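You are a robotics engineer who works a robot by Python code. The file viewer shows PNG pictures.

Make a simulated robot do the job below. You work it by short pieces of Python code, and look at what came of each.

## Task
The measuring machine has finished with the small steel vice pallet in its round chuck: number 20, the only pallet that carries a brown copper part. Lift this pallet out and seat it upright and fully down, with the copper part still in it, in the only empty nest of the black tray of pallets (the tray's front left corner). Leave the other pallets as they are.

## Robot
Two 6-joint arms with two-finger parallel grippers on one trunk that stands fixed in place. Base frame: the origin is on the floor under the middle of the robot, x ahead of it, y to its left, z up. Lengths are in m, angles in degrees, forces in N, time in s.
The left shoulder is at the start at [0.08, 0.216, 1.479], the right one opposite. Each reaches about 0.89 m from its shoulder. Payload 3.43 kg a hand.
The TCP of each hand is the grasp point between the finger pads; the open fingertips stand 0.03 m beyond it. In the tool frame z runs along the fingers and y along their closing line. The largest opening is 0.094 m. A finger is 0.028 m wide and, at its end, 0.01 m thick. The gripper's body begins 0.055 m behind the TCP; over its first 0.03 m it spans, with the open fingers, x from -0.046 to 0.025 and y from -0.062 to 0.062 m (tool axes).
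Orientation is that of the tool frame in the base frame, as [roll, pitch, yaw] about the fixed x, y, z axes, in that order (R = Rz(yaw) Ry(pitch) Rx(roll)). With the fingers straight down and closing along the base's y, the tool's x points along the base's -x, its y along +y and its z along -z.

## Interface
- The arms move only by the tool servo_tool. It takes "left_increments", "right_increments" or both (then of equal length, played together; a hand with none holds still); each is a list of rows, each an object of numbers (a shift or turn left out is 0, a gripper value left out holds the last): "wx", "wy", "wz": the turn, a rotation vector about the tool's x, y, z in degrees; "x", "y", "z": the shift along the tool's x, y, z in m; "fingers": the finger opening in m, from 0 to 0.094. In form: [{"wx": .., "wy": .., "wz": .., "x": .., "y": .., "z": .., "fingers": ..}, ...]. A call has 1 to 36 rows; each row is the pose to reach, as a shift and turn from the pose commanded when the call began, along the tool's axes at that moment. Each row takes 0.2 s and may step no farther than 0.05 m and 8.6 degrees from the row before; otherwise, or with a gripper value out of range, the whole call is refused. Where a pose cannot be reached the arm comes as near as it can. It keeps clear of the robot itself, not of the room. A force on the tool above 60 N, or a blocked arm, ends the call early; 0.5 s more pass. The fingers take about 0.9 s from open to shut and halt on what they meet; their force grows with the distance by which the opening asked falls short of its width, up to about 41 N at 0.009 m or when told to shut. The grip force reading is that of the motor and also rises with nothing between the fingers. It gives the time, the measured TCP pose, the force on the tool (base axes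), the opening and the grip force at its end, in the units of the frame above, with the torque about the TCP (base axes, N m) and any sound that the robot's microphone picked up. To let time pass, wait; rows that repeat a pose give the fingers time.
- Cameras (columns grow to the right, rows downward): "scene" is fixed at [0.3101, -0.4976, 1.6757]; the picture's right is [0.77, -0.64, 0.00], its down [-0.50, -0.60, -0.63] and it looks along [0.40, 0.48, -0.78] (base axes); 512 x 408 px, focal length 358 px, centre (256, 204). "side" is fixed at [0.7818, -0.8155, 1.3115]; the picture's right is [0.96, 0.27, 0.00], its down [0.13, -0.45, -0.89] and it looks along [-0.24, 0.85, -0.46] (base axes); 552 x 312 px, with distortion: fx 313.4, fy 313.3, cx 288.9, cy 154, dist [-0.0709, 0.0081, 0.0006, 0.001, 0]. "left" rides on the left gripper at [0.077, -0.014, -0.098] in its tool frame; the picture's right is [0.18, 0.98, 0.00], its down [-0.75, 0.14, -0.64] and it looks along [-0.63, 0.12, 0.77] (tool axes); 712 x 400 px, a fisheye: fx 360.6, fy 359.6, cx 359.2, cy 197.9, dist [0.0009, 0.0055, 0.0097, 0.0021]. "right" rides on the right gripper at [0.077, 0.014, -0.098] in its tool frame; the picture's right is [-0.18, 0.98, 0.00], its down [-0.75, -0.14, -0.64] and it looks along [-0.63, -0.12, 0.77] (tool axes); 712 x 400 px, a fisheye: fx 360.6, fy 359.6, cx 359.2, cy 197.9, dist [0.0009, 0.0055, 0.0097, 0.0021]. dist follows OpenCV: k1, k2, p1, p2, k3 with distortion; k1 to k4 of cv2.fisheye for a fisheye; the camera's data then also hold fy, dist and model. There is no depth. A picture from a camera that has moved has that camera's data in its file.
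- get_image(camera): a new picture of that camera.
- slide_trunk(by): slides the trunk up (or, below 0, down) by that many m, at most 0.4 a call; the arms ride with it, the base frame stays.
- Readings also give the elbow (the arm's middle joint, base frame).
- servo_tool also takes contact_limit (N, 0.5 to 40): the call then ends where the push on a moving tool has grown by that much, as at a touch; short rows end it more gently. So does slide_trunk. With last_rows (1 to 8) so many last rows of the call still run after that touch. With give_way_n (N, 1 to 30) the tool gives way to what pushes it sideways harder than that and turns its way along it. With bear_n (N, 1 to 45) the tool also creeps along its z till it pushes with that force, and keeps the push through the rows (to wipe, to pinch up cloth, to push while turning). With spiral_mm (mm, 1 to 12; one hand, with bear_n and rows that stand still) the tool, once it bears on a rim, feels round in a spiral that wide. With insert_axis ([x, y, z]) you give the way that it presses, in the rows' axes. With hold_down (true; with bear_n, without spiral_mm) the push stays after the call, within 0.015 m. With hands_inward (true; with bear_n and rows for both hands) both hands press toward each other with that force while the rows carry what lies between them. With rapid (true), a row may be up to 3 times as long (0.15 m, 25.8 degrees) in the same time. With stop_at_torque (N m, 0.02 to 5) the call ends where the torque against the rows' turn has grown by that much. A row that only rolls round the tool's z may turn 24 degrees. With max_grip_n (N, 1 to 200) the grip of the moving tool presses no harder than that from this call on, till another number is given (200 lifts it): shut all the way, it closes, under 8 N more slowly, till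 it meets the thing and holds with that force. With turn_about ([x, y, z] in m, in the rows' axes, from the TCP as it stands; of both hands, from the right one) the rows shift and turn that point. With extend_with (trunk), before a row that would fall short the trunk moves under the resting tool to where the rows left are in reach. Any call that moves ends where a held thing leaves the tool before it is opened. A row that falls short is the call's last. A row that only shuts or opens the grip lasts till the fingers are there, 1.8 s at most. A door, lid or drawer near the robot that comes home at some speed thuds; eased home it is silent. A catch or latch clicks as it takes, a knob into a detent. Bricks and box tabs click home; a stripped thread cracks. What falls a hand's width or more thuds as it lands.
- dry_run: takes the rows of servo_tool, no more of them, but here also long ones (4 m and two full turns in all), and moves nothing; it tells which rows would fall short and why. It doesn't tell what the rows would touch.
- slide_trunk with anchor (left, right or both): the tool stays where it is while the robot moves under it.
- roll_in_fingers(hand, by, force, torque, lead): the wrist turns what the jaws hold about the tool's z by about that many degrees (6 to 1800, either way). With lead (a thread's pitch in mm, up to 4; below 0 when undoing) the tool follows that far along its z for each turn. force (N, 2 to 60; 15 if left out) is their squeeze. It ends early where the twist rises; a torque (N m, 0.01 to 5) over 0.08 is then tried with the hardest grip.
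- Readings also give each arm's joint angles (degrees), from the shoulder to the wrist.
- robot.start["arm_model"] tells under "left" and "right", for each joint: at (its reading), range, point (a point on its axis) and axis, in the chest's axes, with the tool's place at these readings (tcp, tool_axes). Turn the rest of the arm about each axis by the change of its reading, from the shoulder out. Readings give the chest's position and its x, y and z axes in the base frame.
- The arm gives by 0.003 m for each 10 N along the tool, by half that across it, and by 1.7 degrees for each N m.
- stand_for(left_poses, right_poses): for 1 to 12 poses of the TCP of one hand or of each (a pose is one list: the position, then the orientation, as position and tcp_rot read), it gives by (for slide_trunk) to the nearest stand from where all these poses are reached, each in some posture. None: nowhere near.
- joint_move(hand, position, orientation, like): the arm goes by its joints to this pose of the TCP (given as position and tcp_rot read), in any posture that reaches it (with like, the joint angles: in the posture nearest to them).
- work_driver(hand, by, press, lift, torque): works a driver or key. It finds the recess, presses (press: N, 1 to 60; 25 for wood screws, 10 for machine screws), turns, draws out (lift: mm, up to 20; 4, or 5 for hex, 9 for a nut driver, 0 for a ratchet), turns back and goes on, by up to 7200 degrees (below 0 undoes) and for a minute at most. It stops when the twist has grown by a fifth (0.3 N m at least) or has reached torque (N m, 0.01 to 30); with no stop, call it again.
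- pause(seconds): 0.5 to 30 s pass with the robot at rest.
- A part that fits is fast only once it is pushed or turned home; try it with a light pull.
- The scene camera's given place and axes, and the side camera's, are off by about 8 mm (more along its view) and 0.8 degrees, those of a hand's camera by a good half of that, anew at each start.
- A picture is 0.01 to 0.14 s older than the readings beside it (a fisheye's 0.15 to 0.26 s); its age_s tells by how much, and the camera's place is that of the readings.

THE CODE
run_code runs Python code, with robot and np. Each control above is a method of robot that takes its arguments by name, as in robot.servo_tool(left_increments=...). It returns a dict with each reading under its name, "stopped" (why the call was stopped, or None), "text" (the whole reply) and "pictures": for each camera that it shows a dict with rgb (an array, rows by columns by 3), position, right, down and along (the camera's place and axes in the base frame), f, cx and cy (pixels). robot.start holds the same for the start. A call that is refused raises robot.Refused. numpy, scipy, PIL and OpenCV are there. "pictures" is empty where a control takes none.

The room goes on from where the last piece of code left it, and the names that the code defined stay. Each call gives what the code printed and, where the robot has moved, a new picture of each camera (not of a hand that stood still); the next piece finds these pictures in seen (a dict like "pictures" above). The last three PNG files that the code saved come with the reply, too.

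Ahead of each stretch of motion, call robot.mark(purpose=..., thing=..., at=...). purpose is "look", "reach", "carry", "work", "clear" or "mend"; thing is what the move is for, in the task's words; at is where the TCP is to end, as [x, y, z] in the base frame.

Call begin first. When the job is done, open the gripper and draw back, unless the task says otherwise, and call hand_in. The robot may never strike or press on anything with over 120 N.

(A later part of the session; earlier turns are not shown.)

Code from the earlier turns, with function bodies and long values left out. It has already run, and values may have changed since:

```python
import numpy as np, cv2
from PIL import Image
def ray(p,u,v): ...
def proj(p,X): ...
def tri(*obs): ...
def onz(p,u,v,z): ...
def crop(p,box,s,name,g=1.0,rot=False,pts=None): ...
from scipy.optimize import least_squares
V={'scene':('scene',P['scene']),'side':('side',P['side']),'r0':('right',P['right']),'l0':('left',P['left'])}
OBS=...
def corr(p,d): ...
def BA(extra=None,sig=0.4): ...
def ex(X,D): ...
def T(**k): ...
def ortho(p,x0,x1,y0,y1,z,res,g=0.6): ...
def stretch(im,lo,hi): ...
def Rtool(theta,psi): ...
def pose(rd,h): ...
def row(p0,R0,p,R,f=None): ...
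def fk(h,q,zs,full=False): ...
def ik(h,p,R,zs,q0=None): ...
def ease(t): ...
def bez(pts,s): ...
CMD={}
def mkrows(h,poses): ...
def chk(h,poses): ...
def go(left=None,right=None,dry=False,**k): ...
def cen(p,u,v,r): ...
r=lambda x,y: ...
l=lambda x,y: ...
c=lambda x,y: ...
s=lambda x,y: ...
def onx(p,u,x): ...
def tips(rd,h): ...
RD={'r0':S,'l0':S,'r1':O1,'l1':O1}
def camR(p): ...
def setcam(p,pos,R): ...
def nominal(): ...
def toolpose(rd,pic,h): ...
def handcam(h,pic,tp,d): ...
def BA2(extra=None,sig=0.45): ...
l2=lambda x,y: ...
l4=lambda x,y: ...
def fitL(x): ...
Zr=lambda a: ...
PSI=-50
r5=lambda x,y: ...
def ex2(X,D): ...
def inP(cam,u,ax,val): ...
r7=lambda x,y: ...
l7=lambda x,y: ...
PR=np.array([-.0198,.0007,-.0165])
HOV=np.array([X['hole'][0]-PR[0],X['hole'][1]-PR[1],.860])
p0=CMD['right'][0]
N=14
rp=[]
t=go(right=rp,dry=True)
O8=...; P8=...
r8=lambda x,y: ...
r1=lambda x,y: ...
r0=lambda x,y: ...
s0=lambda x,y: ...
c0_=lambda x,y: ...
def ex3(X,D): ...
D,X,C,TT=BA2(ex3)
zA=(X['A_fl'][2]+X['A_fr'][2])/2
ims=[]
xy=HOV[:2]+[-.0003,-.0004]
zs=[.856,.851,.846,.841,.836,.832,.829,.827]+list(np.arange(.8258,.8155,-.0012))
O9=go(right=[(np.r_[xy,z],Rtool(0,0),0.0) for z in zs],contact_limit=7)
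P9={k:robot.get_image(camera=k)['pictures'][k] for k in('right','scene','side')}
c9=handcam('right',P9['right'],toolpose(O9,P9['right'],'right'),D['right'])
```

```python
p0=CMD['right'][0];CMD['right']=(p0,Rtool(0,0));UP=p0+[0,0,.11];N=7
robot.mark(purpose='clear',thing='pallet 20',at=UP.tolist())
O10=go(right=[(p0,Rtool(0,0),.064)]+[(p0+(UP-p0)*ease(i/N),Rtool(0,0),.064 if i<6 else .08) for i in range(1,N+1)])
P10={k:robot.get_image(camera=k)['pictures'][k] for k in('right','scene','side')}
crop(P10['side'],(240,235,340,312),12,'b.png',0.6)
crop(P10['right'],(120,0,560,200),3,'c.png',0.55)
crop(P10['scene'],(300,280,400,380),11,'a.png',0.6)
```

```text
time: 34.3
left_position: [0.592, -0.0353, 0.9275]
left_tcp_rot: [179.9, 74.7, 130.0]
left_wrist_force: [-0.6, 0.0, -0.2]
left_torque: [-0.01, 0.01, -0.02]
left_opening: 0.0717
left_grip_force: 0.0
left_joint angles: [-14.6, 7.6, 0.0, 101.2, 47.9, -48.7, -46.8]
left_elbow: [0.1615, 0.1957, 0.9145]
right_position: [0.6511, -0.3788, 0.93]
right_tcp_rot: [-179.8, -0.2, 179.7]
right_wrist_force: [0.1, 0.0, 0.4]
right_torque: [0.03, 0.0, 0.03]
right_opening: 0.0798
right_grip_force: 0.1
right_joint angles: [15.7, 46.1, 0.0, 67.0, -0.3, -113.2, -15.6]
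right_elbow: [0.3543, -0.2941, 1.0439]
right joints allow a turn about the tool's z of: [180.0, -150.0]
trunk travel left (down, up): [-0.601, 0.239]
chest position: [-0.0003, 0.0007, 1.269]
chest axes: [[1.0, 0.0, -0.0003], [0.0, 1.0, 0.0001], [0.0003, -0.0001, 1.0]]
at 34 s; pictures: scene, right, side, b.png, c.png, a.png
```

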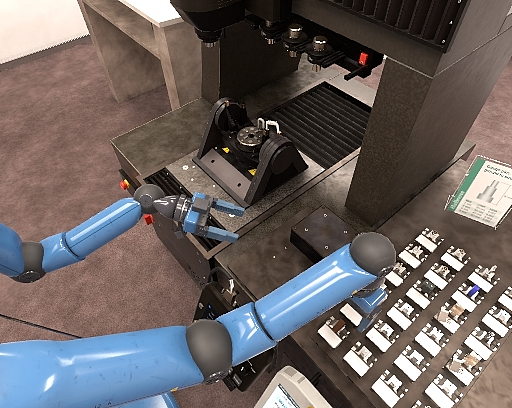

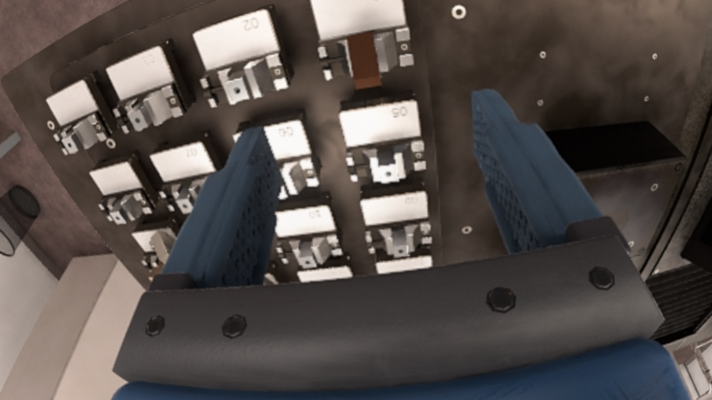

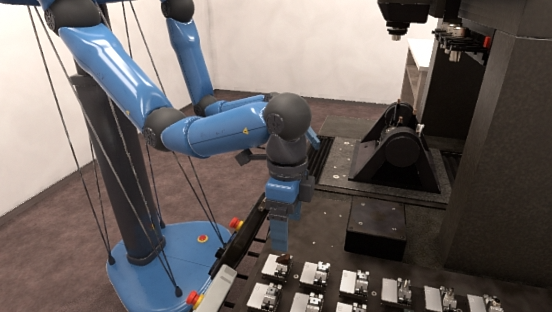

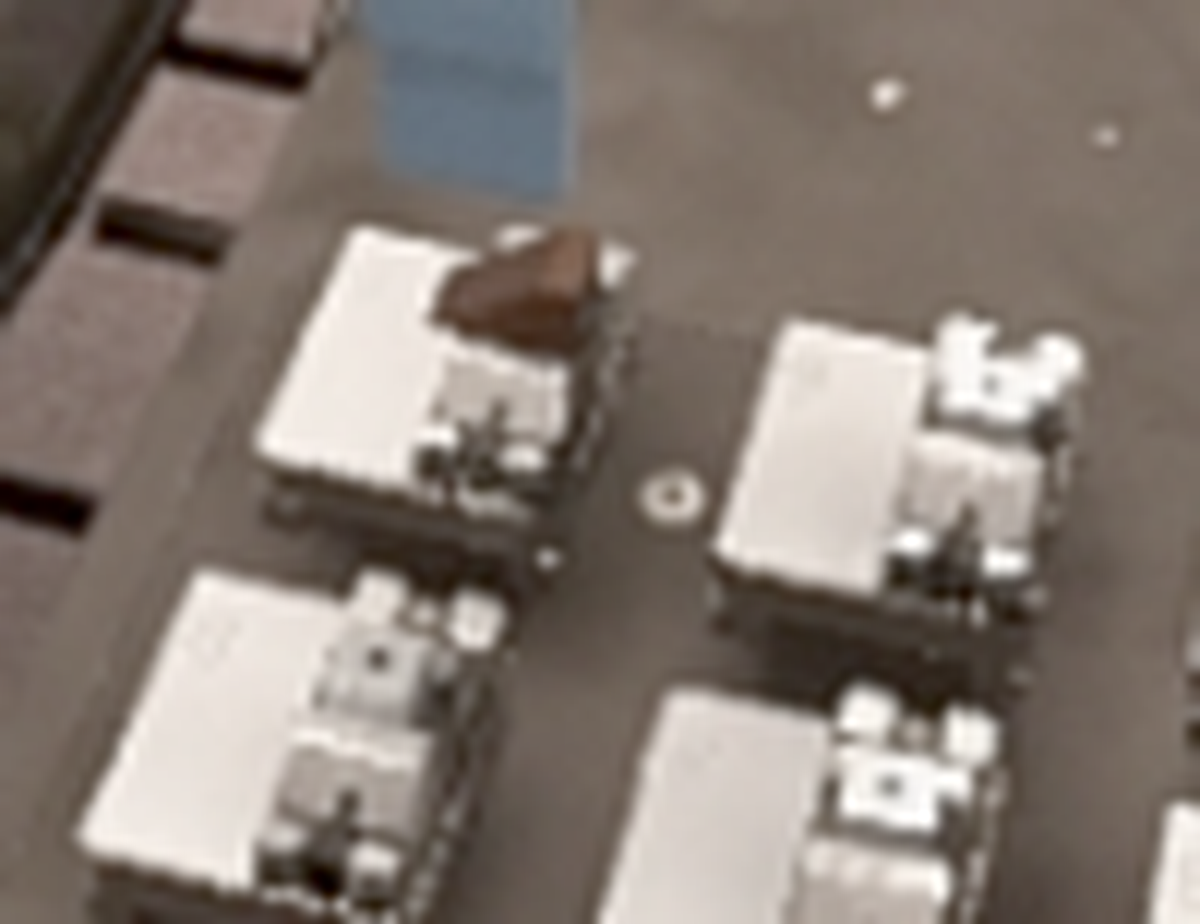

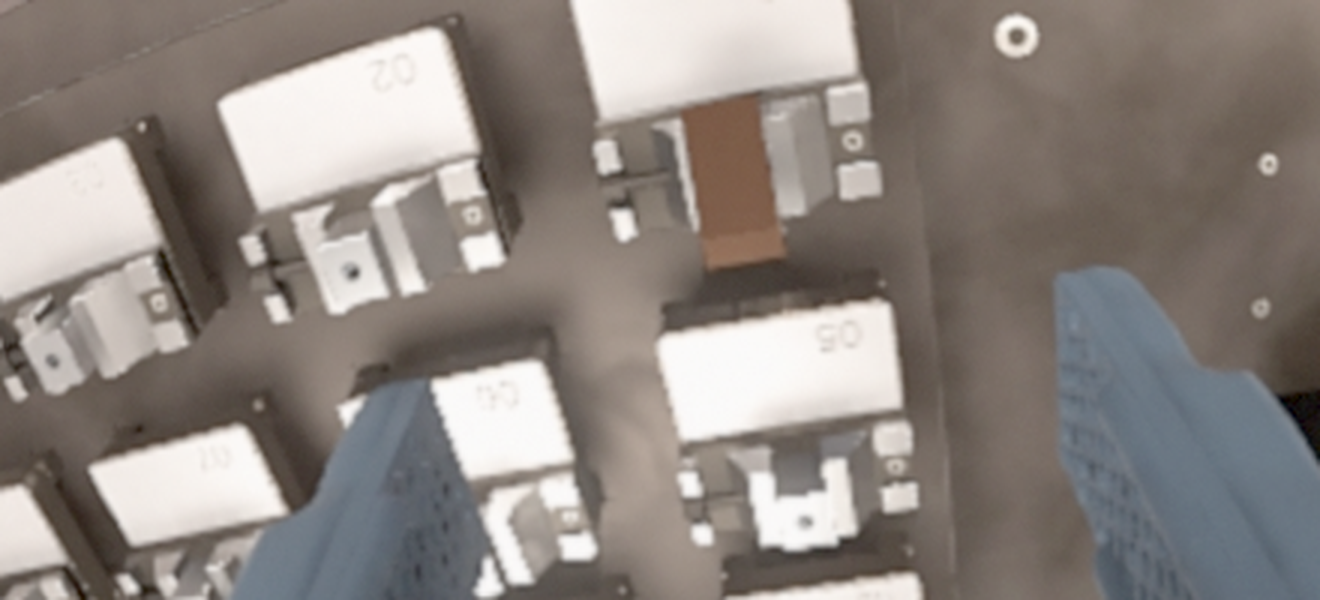

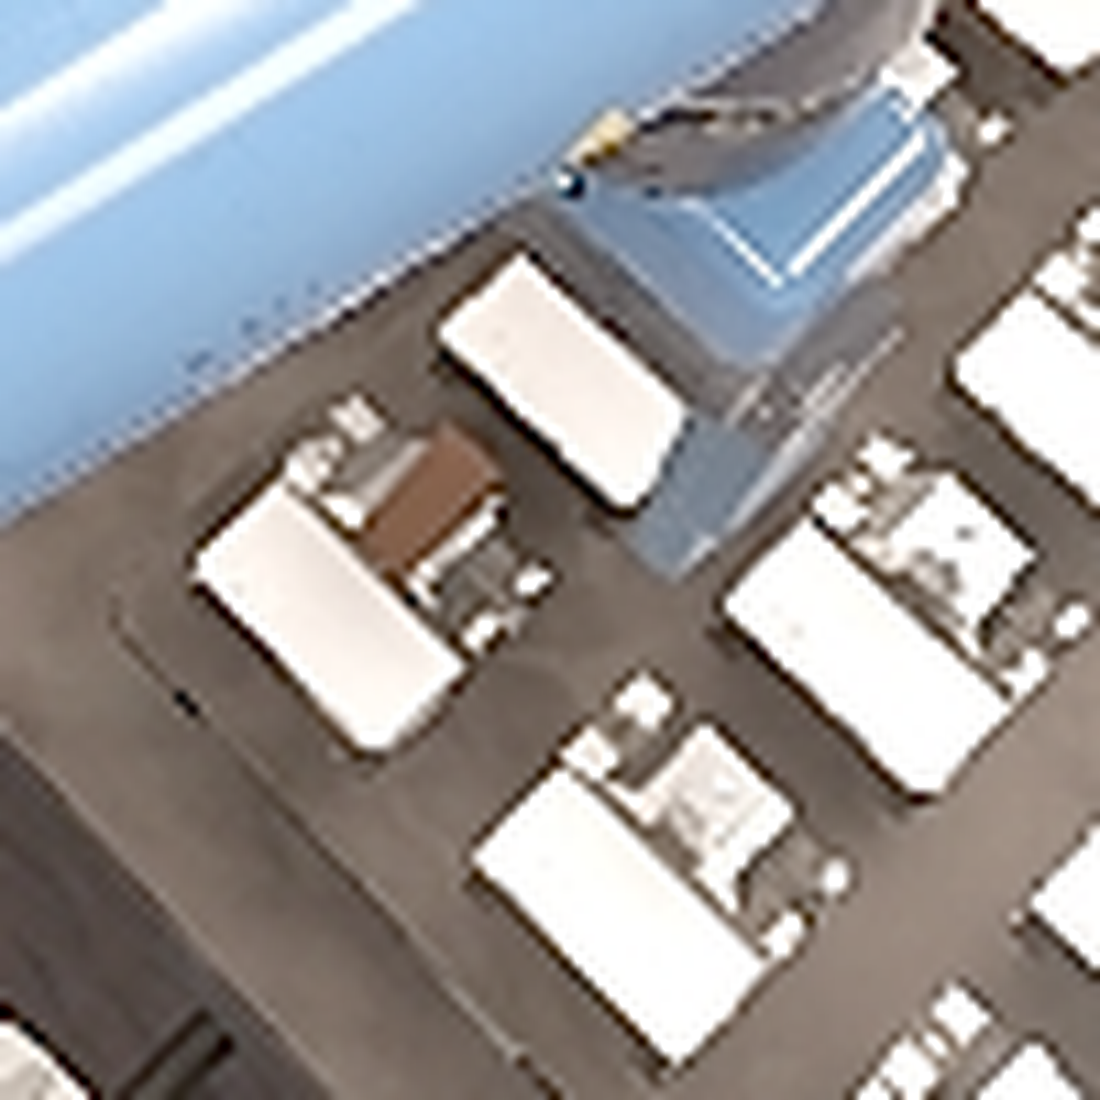

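```python
cs={'scene':dict(C['scene'],rgb=P10['scene']['rgb']),'side':dict(C['side'],rgb=P10['side']['rgb'])}
from scipy.ndimage import shift as nshift,gaussian_filter
def patch(cam,cx,cy): return gaussian_filter(ortho(cam,cx-.033,cx-.008,cy-.033,cy+.033,zA,.0002,1).mean(2)[:124,:329],3)
hx,hy=X['hole'][:2]
for ref,(dx,dy) in dict(A=(0,-.08),B=(.08,0)).items():
    rows_=[];rhs=[]
    for k,cam in cs.items():
        a=patch(cam,hx,hy);b=patch(C[k],hx+dx,hy+dy)
        f=lambda x:(nshift(b,x[:2],order=1,mode='nearest')*x[2]+x[3]-a)[8:-8,8:-8].ravel()
        x=least_squares(f,[.3,.3,1,0],diff_step=None).x;d=-x[:2]*.0002
        v=np.array([hx-.02,hy,zA])-cam['position'];g_=-v[:2]/v[2]
        rows_+=[[1,0,g_[0]],[0,1,g_[1]]];rhs+=list(d)
    print(ref,'offset xyz mm',np.linalg.lstsq(np.array(rows_),np.array(rhs),rcond=None)[0]*1000)
c10=handcam('right',P10['right'],toolpose(O10,P10['right'],'right'),D['right'])
for n,q in {'20':(852,141),'02':(473,214),'03':(158,303),'05':(896,466),'06':(570,517)}.items(): print(n,onz(c10,120+q[0]/3-.5,q[1]/3-.5,X['A_s'][2]))
```

```text
A offset xyz mm [-0.6524  0.1165 -0.3795]
B offset xyz mm [-0.3404  0.2048 -0.6835]
20 [ 0.6451 -0.3538  0.8082]
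02 [ 0.6451 -0.433   0.8082]
03 [ 0.6452 -0.5135  0.8082]
05 [ 0.7252 -0.3537  0.8082]
06 [ 0.7252 -0.4336  0.8082]
at 34 s; pictures: none, as the robot has not moved
```

Request:
hand_in()

```text
Handed in.
```

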